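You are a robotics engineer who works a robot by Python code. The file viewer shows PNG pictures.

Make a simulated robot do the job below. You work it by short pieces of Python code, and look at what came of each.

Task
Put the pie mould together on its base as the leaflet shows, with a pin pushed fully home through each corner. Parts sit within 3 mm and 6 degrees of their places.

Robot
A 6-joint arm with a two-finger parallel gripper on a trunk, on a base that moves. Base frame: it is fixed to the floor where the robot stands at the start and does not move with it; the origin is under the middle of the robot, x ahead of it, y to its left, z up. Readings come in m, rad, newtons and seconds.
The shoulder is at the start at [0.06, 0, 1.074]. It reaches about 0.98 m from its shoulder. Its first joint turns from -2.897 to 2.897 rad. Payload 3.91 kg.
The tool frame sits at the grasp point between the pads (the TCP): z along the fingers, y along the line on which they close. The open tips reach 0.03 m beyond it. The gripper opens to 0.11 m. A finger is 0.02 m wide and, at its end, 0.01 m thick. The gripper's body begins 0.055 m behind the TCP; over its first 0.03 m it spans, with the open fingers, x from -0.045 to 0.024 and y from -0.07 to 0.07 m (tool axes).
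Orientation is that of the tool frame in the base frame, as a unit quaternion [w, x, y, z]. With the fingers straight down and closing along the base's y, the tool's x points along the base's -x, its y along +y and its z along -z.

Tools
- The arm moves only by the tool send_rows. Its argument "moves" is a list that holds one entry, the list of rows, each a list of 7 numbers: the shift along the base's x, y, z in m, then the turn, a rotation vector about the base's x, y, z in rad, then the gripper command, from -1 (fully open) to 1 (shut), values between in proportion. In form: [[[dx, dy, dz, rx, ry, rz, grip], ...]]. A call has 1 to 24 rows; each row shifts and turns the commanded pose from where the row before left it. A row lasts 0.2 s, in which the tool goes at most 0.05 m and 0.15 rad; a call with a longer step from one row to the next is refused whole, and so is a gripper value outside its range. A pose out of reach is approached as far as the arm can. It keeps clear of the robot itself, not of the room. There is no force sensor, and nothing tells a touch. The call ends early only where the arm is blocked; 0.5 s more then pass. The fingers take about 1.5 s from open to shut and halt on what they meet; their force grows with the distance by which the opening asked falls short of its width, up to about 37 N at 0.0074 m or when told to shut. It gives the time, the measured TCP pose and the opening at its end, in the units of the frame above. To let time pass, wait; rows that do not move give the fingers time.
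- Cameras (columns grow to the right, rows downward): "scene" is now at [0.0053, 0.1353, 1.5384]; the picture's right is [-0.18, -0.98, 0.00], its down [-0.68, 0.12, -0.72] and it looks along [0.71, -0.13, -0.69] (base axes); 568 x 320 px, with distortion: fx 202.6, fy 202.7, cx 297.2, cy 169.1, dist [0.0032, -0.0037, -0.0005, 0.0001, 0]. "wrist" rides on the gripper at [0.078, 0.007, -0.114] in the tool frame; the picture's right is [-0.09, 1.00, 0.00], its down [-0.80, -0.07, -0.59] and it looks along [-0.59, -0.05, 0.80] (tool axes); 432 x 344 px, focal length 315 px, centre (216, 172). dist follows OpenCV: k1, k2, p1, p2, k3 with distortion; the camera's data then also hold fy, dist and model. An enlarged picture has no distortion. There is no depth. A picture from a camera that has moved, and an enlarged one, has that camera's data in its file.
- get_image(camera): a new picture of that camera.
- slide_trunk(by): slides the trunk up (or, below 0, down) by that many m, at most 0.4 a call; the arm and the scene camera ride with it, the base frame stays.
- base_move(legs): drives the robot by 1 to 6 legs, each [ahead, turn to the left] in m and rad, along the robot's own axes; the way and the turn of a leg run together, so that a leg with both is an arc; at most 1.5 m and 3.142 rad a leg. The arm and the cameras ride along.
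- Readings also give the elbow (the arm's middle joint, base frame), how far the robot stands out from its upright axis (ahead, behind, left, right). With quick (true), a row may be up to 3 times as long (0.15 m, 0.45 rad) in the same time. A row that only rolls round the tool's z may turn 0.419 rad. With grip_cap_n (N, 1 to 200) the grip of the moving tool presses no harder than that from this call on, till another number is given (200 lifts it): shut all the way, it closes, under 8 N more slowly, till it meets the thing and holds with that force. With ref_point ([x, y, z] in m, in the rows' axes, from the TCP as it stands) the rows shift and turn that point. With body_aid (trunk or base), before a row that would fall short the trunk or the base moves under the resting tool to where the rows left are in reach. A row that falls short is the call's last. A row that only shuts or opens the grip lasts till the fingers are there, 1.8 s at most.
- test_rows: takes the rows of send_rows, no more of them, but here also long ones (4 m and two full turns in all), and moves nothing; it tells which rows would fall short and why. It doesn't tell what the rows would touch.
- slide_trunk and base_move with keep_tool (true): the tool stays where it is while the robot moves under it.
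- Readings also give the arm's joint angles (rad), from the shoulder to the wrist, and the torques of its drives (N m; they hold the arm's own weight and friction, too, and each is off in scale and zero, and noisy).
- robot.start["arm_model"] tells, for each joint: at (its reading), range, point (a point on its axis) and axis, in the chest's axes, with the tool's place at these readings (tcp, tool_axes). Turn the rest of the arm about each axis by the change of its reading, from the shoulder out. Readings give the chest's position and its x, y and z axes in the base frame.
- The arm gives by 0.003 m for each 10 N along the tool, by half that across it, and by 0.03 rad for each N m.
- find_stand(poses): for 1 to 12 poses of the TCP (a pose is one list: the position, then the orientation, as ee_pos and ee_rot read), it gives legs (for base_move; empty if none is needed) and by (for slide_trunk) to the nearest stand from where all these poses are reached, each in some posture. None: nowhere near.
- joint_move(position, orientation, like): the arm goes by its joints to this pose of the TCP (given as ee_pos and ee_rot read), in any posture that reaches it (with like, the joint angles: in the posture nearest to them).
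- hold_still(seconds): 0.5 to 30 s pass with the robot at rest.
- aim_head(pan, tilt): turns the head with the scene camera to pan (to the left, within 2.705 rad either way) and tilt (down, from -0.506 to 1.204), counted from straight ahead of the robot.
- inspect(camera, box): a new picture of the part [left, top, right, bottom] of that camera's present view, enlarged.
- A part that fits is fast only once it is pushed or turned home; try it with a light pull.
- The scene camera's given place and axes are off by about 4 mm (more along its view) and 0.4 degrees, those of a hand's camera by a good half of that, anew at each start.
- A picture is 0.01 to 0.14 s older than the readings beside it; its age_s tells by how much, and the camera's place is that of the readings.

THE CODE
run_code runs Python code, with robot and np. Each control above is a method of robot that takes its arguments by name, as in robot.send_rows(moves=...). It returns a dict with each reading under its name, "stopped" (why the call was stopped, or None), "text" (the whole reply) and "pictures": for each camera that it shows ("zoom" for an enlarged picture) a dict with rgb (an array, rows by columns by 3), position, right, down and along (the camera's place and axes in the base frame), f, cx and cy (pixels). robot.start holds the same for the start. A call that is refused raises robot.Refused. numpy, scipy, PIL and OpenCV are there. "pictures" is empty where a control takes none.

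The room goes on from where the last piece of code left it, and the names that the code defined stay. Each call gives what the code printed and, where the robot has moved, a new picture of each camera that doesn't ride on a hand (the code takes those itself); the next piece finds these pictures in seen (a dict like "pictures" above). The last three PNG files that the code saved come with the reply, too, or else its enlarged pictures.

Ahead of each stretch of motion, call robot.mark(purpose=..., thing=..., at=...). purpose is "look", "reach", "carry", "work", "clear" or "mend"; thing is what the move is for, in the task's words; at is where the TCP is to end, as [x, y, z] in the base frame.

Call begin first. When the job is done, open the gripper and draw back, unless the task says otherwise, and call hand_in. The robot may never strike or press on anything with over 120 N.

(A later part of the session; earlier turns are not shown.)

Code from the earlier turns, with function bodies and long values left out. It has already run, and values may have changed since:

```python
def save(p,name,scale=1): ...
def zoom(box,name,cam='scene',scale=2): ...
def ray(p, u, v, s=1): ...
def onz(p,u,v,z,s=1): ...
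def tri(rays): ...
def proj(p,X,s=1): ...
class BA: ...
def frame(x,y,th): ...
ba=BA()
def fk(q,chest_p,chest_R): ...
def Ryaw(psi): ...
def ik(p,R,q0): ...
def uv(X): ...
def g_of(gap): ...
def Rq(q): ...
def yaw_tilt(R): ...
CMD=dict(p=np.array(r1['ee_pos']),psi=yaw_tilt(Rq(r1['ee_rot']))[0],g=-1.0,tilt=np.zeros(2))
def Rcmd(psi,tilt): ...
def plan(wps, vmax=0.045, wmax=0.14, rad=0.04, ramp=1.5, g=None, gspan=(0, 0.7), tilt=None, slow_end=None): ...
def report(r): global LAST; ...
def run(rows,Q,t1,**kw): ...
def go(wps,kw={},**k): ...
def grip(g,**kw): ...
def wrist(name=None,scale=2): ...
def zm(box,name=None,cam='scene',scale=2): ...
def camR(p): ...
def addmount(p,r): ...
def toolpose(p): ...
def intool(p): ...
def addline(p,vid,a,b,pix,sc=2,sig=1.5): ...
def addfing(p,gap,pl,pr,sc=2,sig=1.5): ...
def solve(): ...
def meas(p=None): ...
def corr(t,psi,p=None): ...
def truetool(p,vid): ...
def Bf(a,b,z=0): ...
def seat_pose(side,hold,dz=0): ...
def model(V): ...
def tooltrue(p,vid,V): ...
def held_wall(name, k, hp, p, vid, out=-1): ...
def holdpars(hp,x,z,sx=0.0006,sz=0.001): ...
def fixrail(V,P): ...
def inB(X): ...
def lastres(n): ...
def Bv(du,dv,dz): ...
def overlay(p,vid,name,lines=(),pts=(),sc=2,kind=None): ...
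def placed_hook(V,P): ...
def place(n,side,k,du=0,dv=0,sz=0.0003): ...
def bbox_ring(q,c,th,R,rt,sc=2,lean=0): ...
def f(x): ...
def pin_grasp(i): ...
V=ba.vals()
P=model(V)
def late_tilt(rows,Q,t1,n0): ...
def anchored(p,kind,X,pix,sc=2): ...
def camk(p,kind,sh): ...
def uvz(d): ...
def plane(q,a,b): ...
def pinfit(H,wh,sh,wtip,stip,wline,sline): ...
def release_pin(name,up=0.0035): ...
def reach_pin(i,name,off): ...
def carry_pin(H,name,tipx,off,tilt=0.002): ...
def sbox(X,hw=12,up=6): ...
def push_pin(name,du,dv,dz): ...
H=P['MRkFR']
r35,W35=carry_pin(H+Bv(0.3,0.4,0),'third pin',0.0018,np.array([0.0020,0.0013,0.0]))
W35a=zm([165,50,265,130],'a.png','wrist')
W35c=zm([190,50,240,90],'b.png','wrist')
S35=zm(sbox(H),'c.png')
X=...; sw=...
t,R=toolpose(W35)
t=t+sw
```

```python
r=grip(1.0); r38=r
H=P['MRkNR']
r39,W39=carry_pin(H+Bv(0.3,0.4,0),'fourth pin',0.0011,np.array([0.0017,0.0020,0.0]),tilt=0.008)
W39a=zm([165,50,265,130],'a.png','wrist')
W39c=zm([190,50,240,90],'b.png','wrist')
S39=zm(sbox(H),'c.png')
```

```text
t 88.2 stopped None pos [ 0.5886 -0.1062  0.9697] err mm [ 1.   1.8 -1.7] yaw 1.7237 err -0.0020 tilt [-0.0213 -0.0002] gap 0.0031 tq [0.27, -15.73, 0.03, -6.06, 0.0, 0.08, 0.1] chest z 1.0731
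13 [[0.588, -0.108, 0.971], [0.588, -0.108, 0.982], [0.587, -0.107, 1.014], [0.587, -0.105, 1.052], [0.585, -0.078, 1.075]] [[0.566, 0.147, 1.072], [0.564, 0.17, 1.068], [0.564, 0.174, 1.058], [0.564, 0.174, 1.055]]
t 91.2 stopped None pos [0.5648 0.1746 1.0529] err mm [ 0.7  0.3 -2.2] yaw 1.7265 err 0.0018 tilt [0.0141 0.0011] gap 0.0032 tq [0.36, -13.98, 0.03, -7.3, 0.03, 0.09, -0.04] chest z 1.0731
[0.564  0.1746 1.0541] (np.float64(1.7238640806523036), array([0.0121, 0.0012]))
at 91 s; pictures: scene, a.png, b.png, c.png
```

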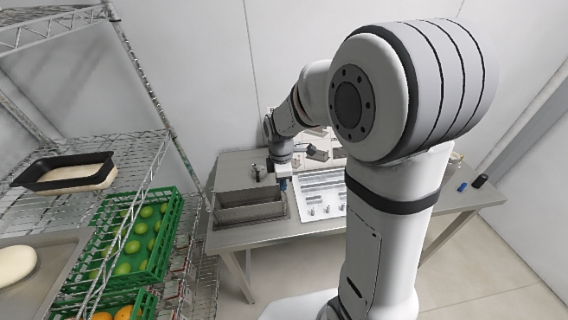

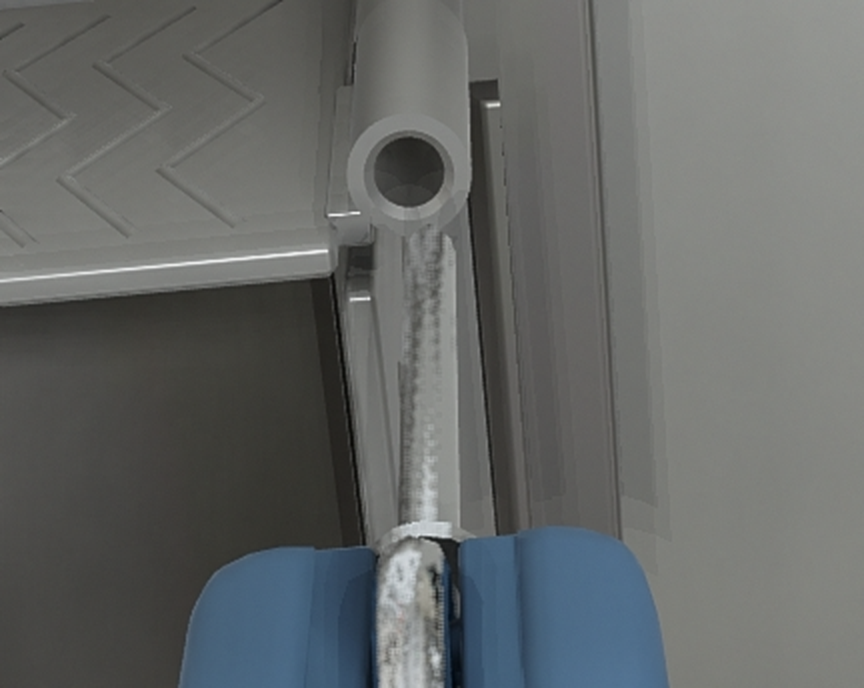

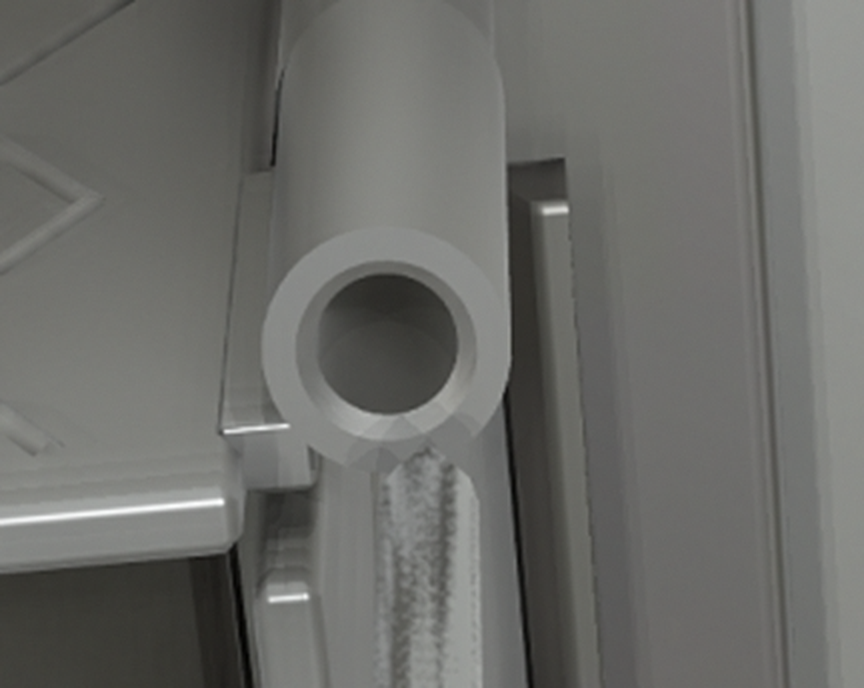

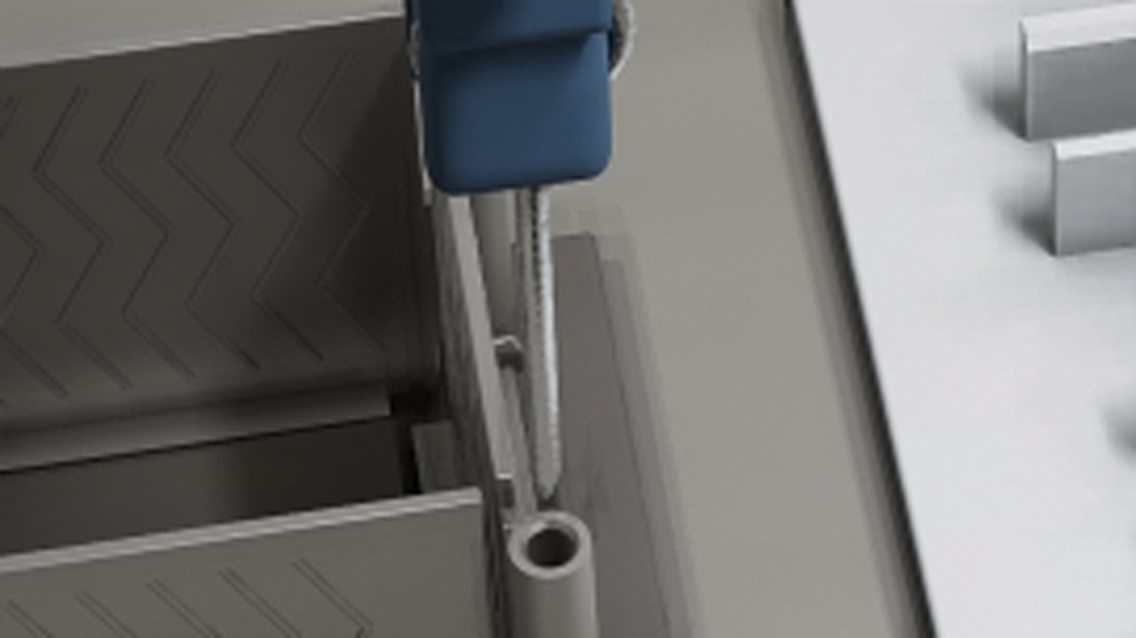

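```python
X,A,d,sw=pinfit(H,(W39c,(387,350)),(S39,(549,544)),(W39c,(429,448)),(S39,(547,500)),(W39a,(429,260),(428,510)),(S39,(533,200),(546,465)))
t,R=toolpose(W39); t=t+sw; print('tip in tool',R.T@(X-t),'err',t-CMD['p'])
```

```text
shifts [-0.2518  0.6505  0.2335] [ 0.0572 -0.0861  0.0379]
tip-hole [-1.8062  0.0548 11.3544] [0.06 0.06] axis at tip level [-1.6859 -0.1008 11.3544] lean u,v (top toward) [-0.0021 -0.0135]
tip in tool [0.002  0.     0.1018] err [-0.0003  0.001  -0.0008]
at 91 s; pictures: none, as the robot has not moved
```

```python
r40,W40=push_pin('fourth pin',1.4,0.4,-76.3)
W40a=zm([165,60,265,140],'a.png','wrist')
S40=zm(sbox(H,14,0),'b.png')
W40b=zm([0,60,140,190],'c.png','wrist')
```

```text
[  0.   -2.9 -11.8 -20.8 -29.7 -38.6 -47.6 -56.5 -65.4 -71.  -75.  -76.3]
t 93.7 stopped None pos [0.5663 0.1775 0.9785] err mm [ 0.9  2.6 -0.3] yaw 1.7237 err -0.0010 tilt [0.0126 0.0024] gap 0.0032 tq [-0.03, -13.38, 0.17, -6.25, 0.0, -0.08, 0.07] chest z 1.0731
[0.5678 0.1765 0.9803] (np.float64(1.722906964565063), array([0.0122, 0.0017]))
at 94 s; pictures: scene, a.png, b.png, c.png
```

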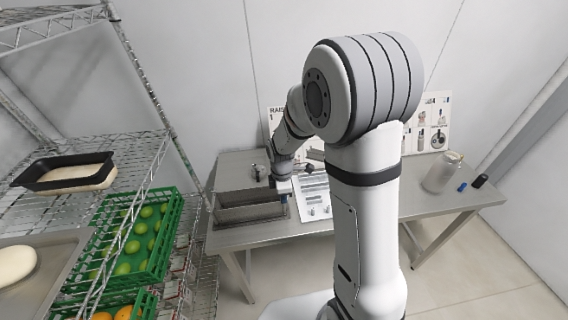

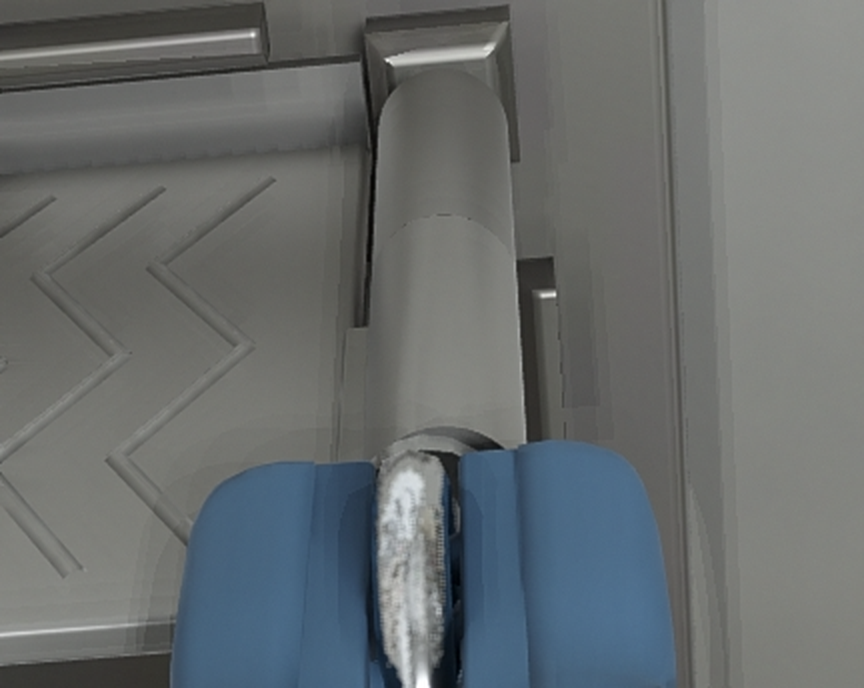

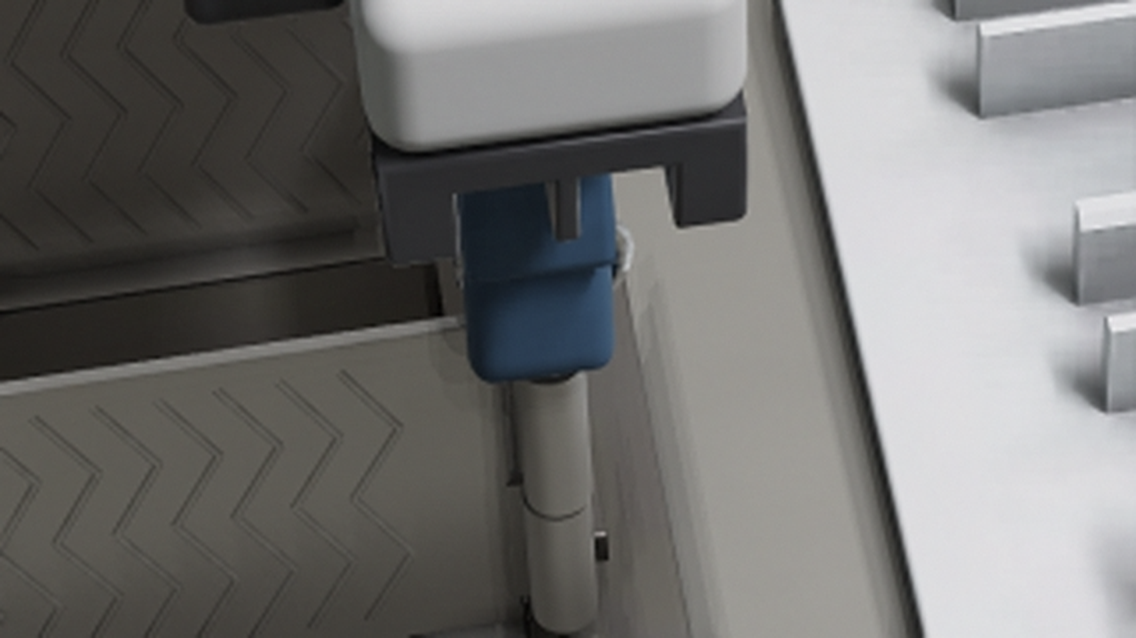

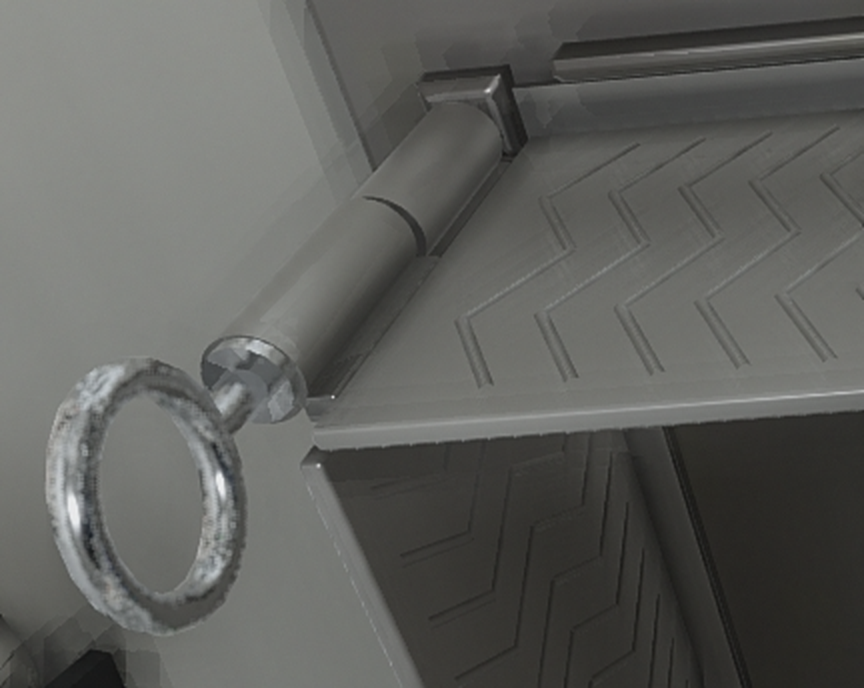

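```python
r=release_pin('fourth pin',0.0015)
p=CMD['p'].copy(); a=CMD['psi']; end=np.array([0.53,0.07,1.13])
robot.mark(purpose='clear',thing='pie mould',at=end.tolist())
r=go([(p+[0,0,0.08],a),(end,a)],rad=0.04,g=-1.0,gspan=(0.35,0.9),tilt=[0,0],vmax=0.035)
W41=wrist('a.png')
S41=zm([200,170,300,232],'b.png')
S41b=zm(sbox(P['MRkNR'],12,0),'c.png')
```

```text
t 94.4 stopped None pos [0.567  0.177  0.9798] err mm [ 1.6  2.1 -0.5] yaw 1.7237 err -0.0010 tilt [0.0126 0.0024] gap 0.0262 tq [0.72, -15.43, -0.22, -5.98, 0.17, 0.0, -0.01] chest z 1.073
8 rows
t 96.4 stopped None pos [0.5338 0.0733 1.1282] err mm [ 3.8  3.3 -1.8] yaw 1.7237 err -0.0010 tilt [0.0011 0.0043] gap 0.11 tq [0.83, -9.83, 0.07, -8.31, -0.07, 0.21, 0.01] chest z 1.0731
at 96 s; pictures: scene, a.png, b.png, c.png
```

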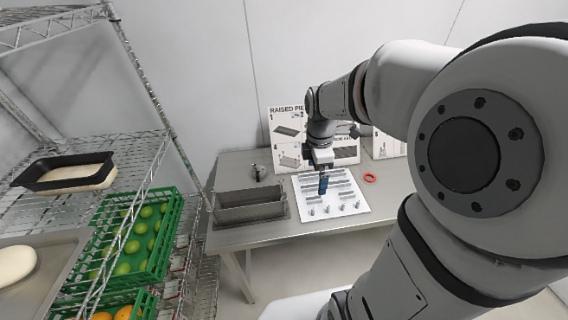

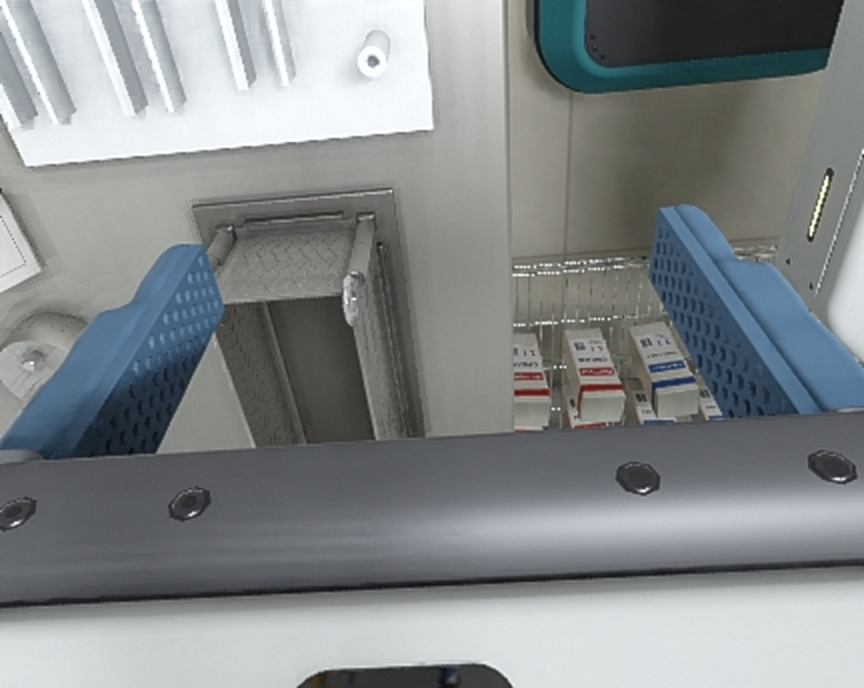

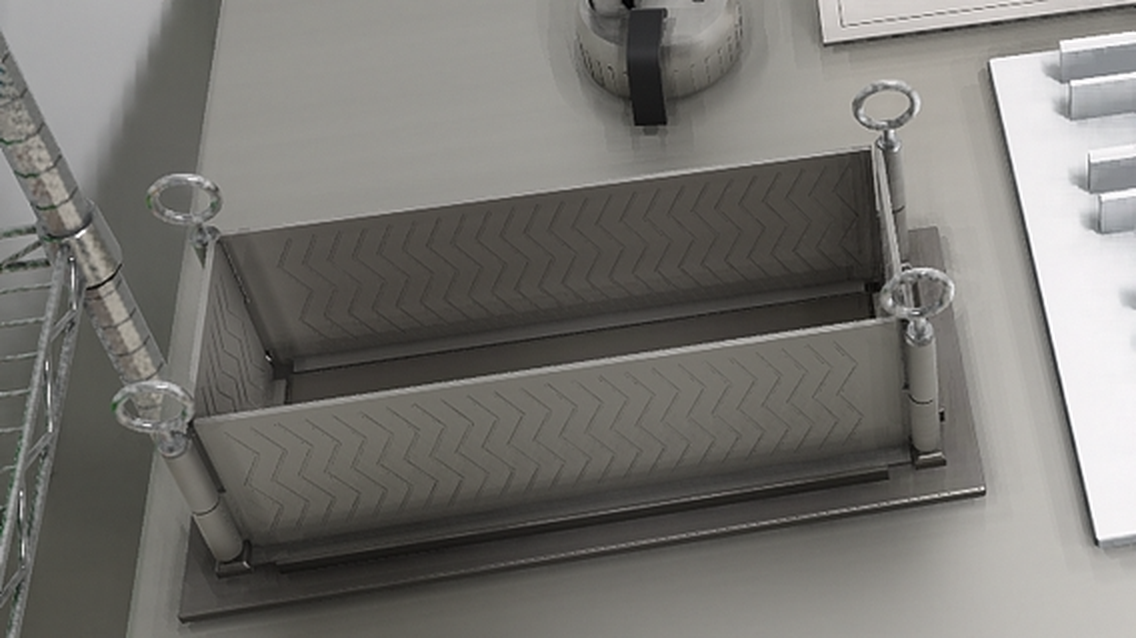

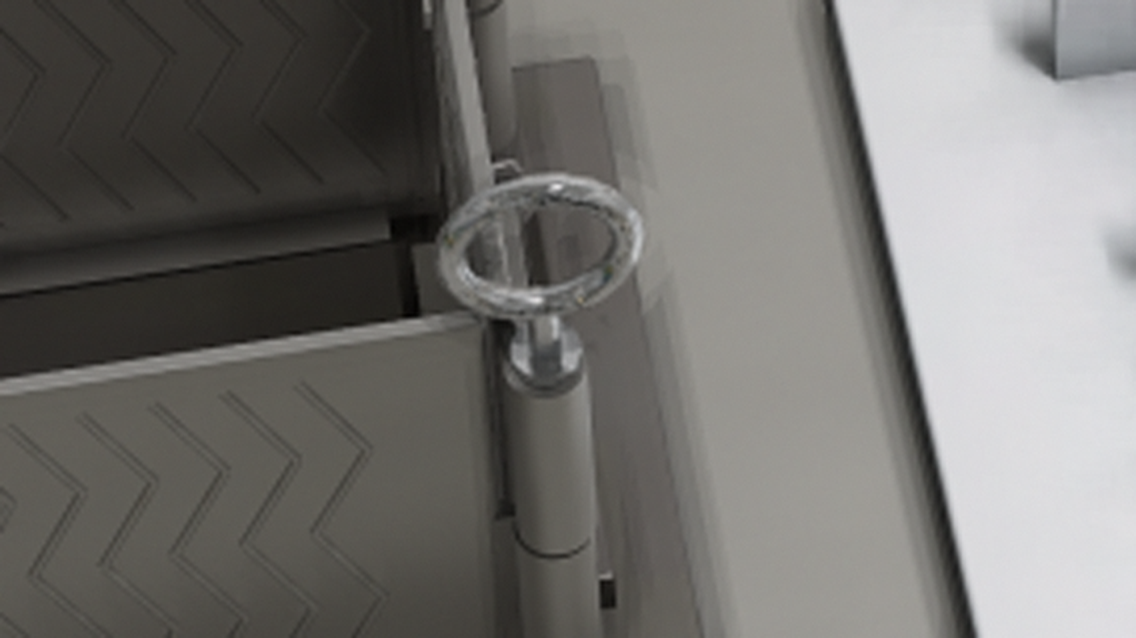

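```python
q=ba.cam(S41,None,V,'scene'); zb=V['zt']+V['g_bt']
for k,px in dict(bNL=(179,617),bNR=(985,487),bFR=(937,227)).items(): print(k,np.round(inB(onz(q,*px,zb,2))-inB(P[k]),1))
for k,px in dict(FL=(184,198),NL=(153,406),FR=(886,105),NR=(917,294)).items(): print('ring',k,np.round(inB(onz(q,*px,zb+V['g_Ekz']+0.0229,2)),1))
print('nominal corner',V['g_Ek']*1000,V['g_Lk']*1000,'wall top corner',(V['g_Ek']-V['g_off'])*1000,(V['g_Lk']-V['g_gap'])*1000)
for k,px in dict(farL=(219,236),farR=(870,148),nearL=(194,421),nearR=(897,318)).items(): print('wall',k,np.round(inB(onz(q,*px,zb+V['g_H'],2)),1))
W41a=zm([95,90,215,185],'a.png','wrist')
S41c=zm([203,180,233,218],'b.png')
```

```text
bNL [-0.5 -0.3  0. ]
bNR [ 0.5 -0.1  0. ]
bFR [-0.9 -0.3  0. ]
ring FL [ 45.3 127.9  96.9]
ring NL [-46.  127.6  96.9]
ring FR [  45.1 -126.6   96.9]
ring NR [ -45.6 -126.    96.9]
nominal corner 46.06882009271402 126.27945556997643 wall top corner 41.63457582292101 119.27343279591952
wall farL [ 40.6 119.9  79.4]
wall farR [  40.5 -118.9   79.4]
wall nearL [-41.1 119.9  79.4]
wall nearR [ -41.2 -118.7   79.4]
at 96 s; pictures: a.png, b.png
```

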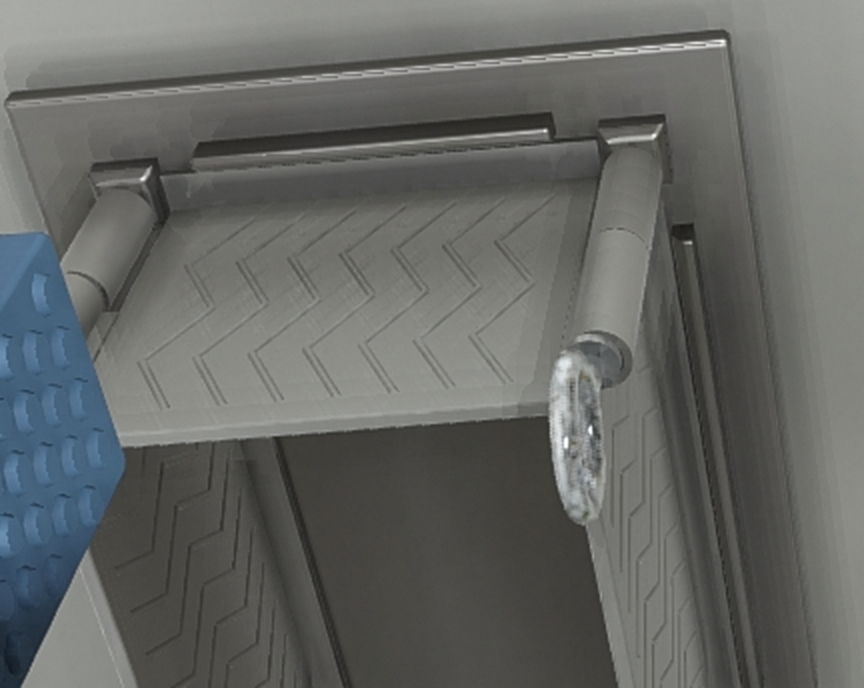

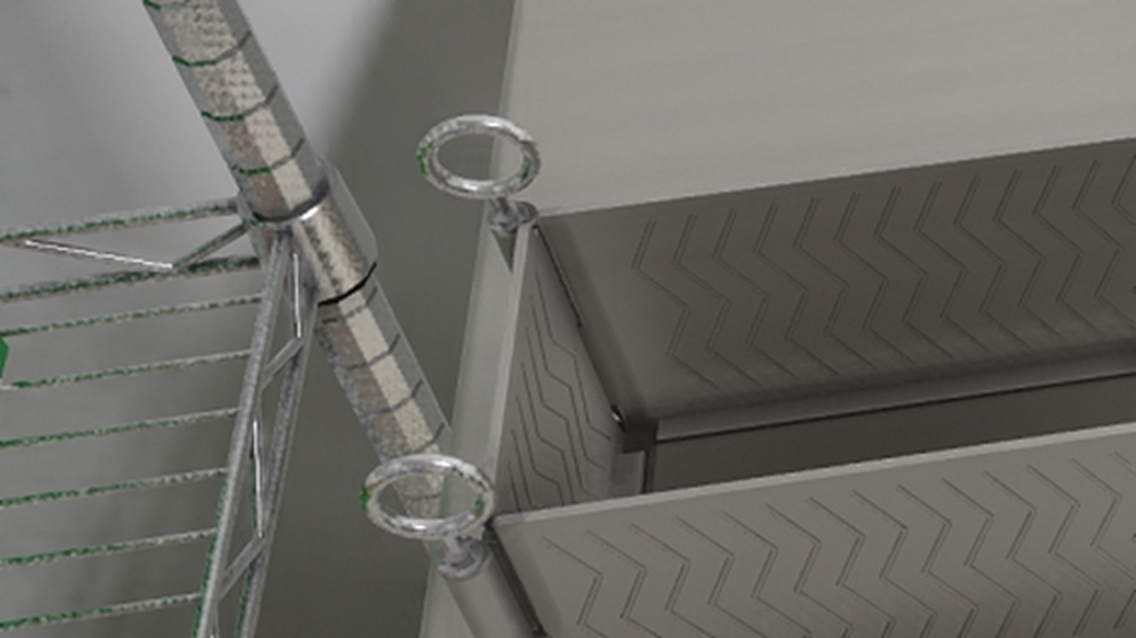

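Request:
hand_in()

```text
Handed in.
```

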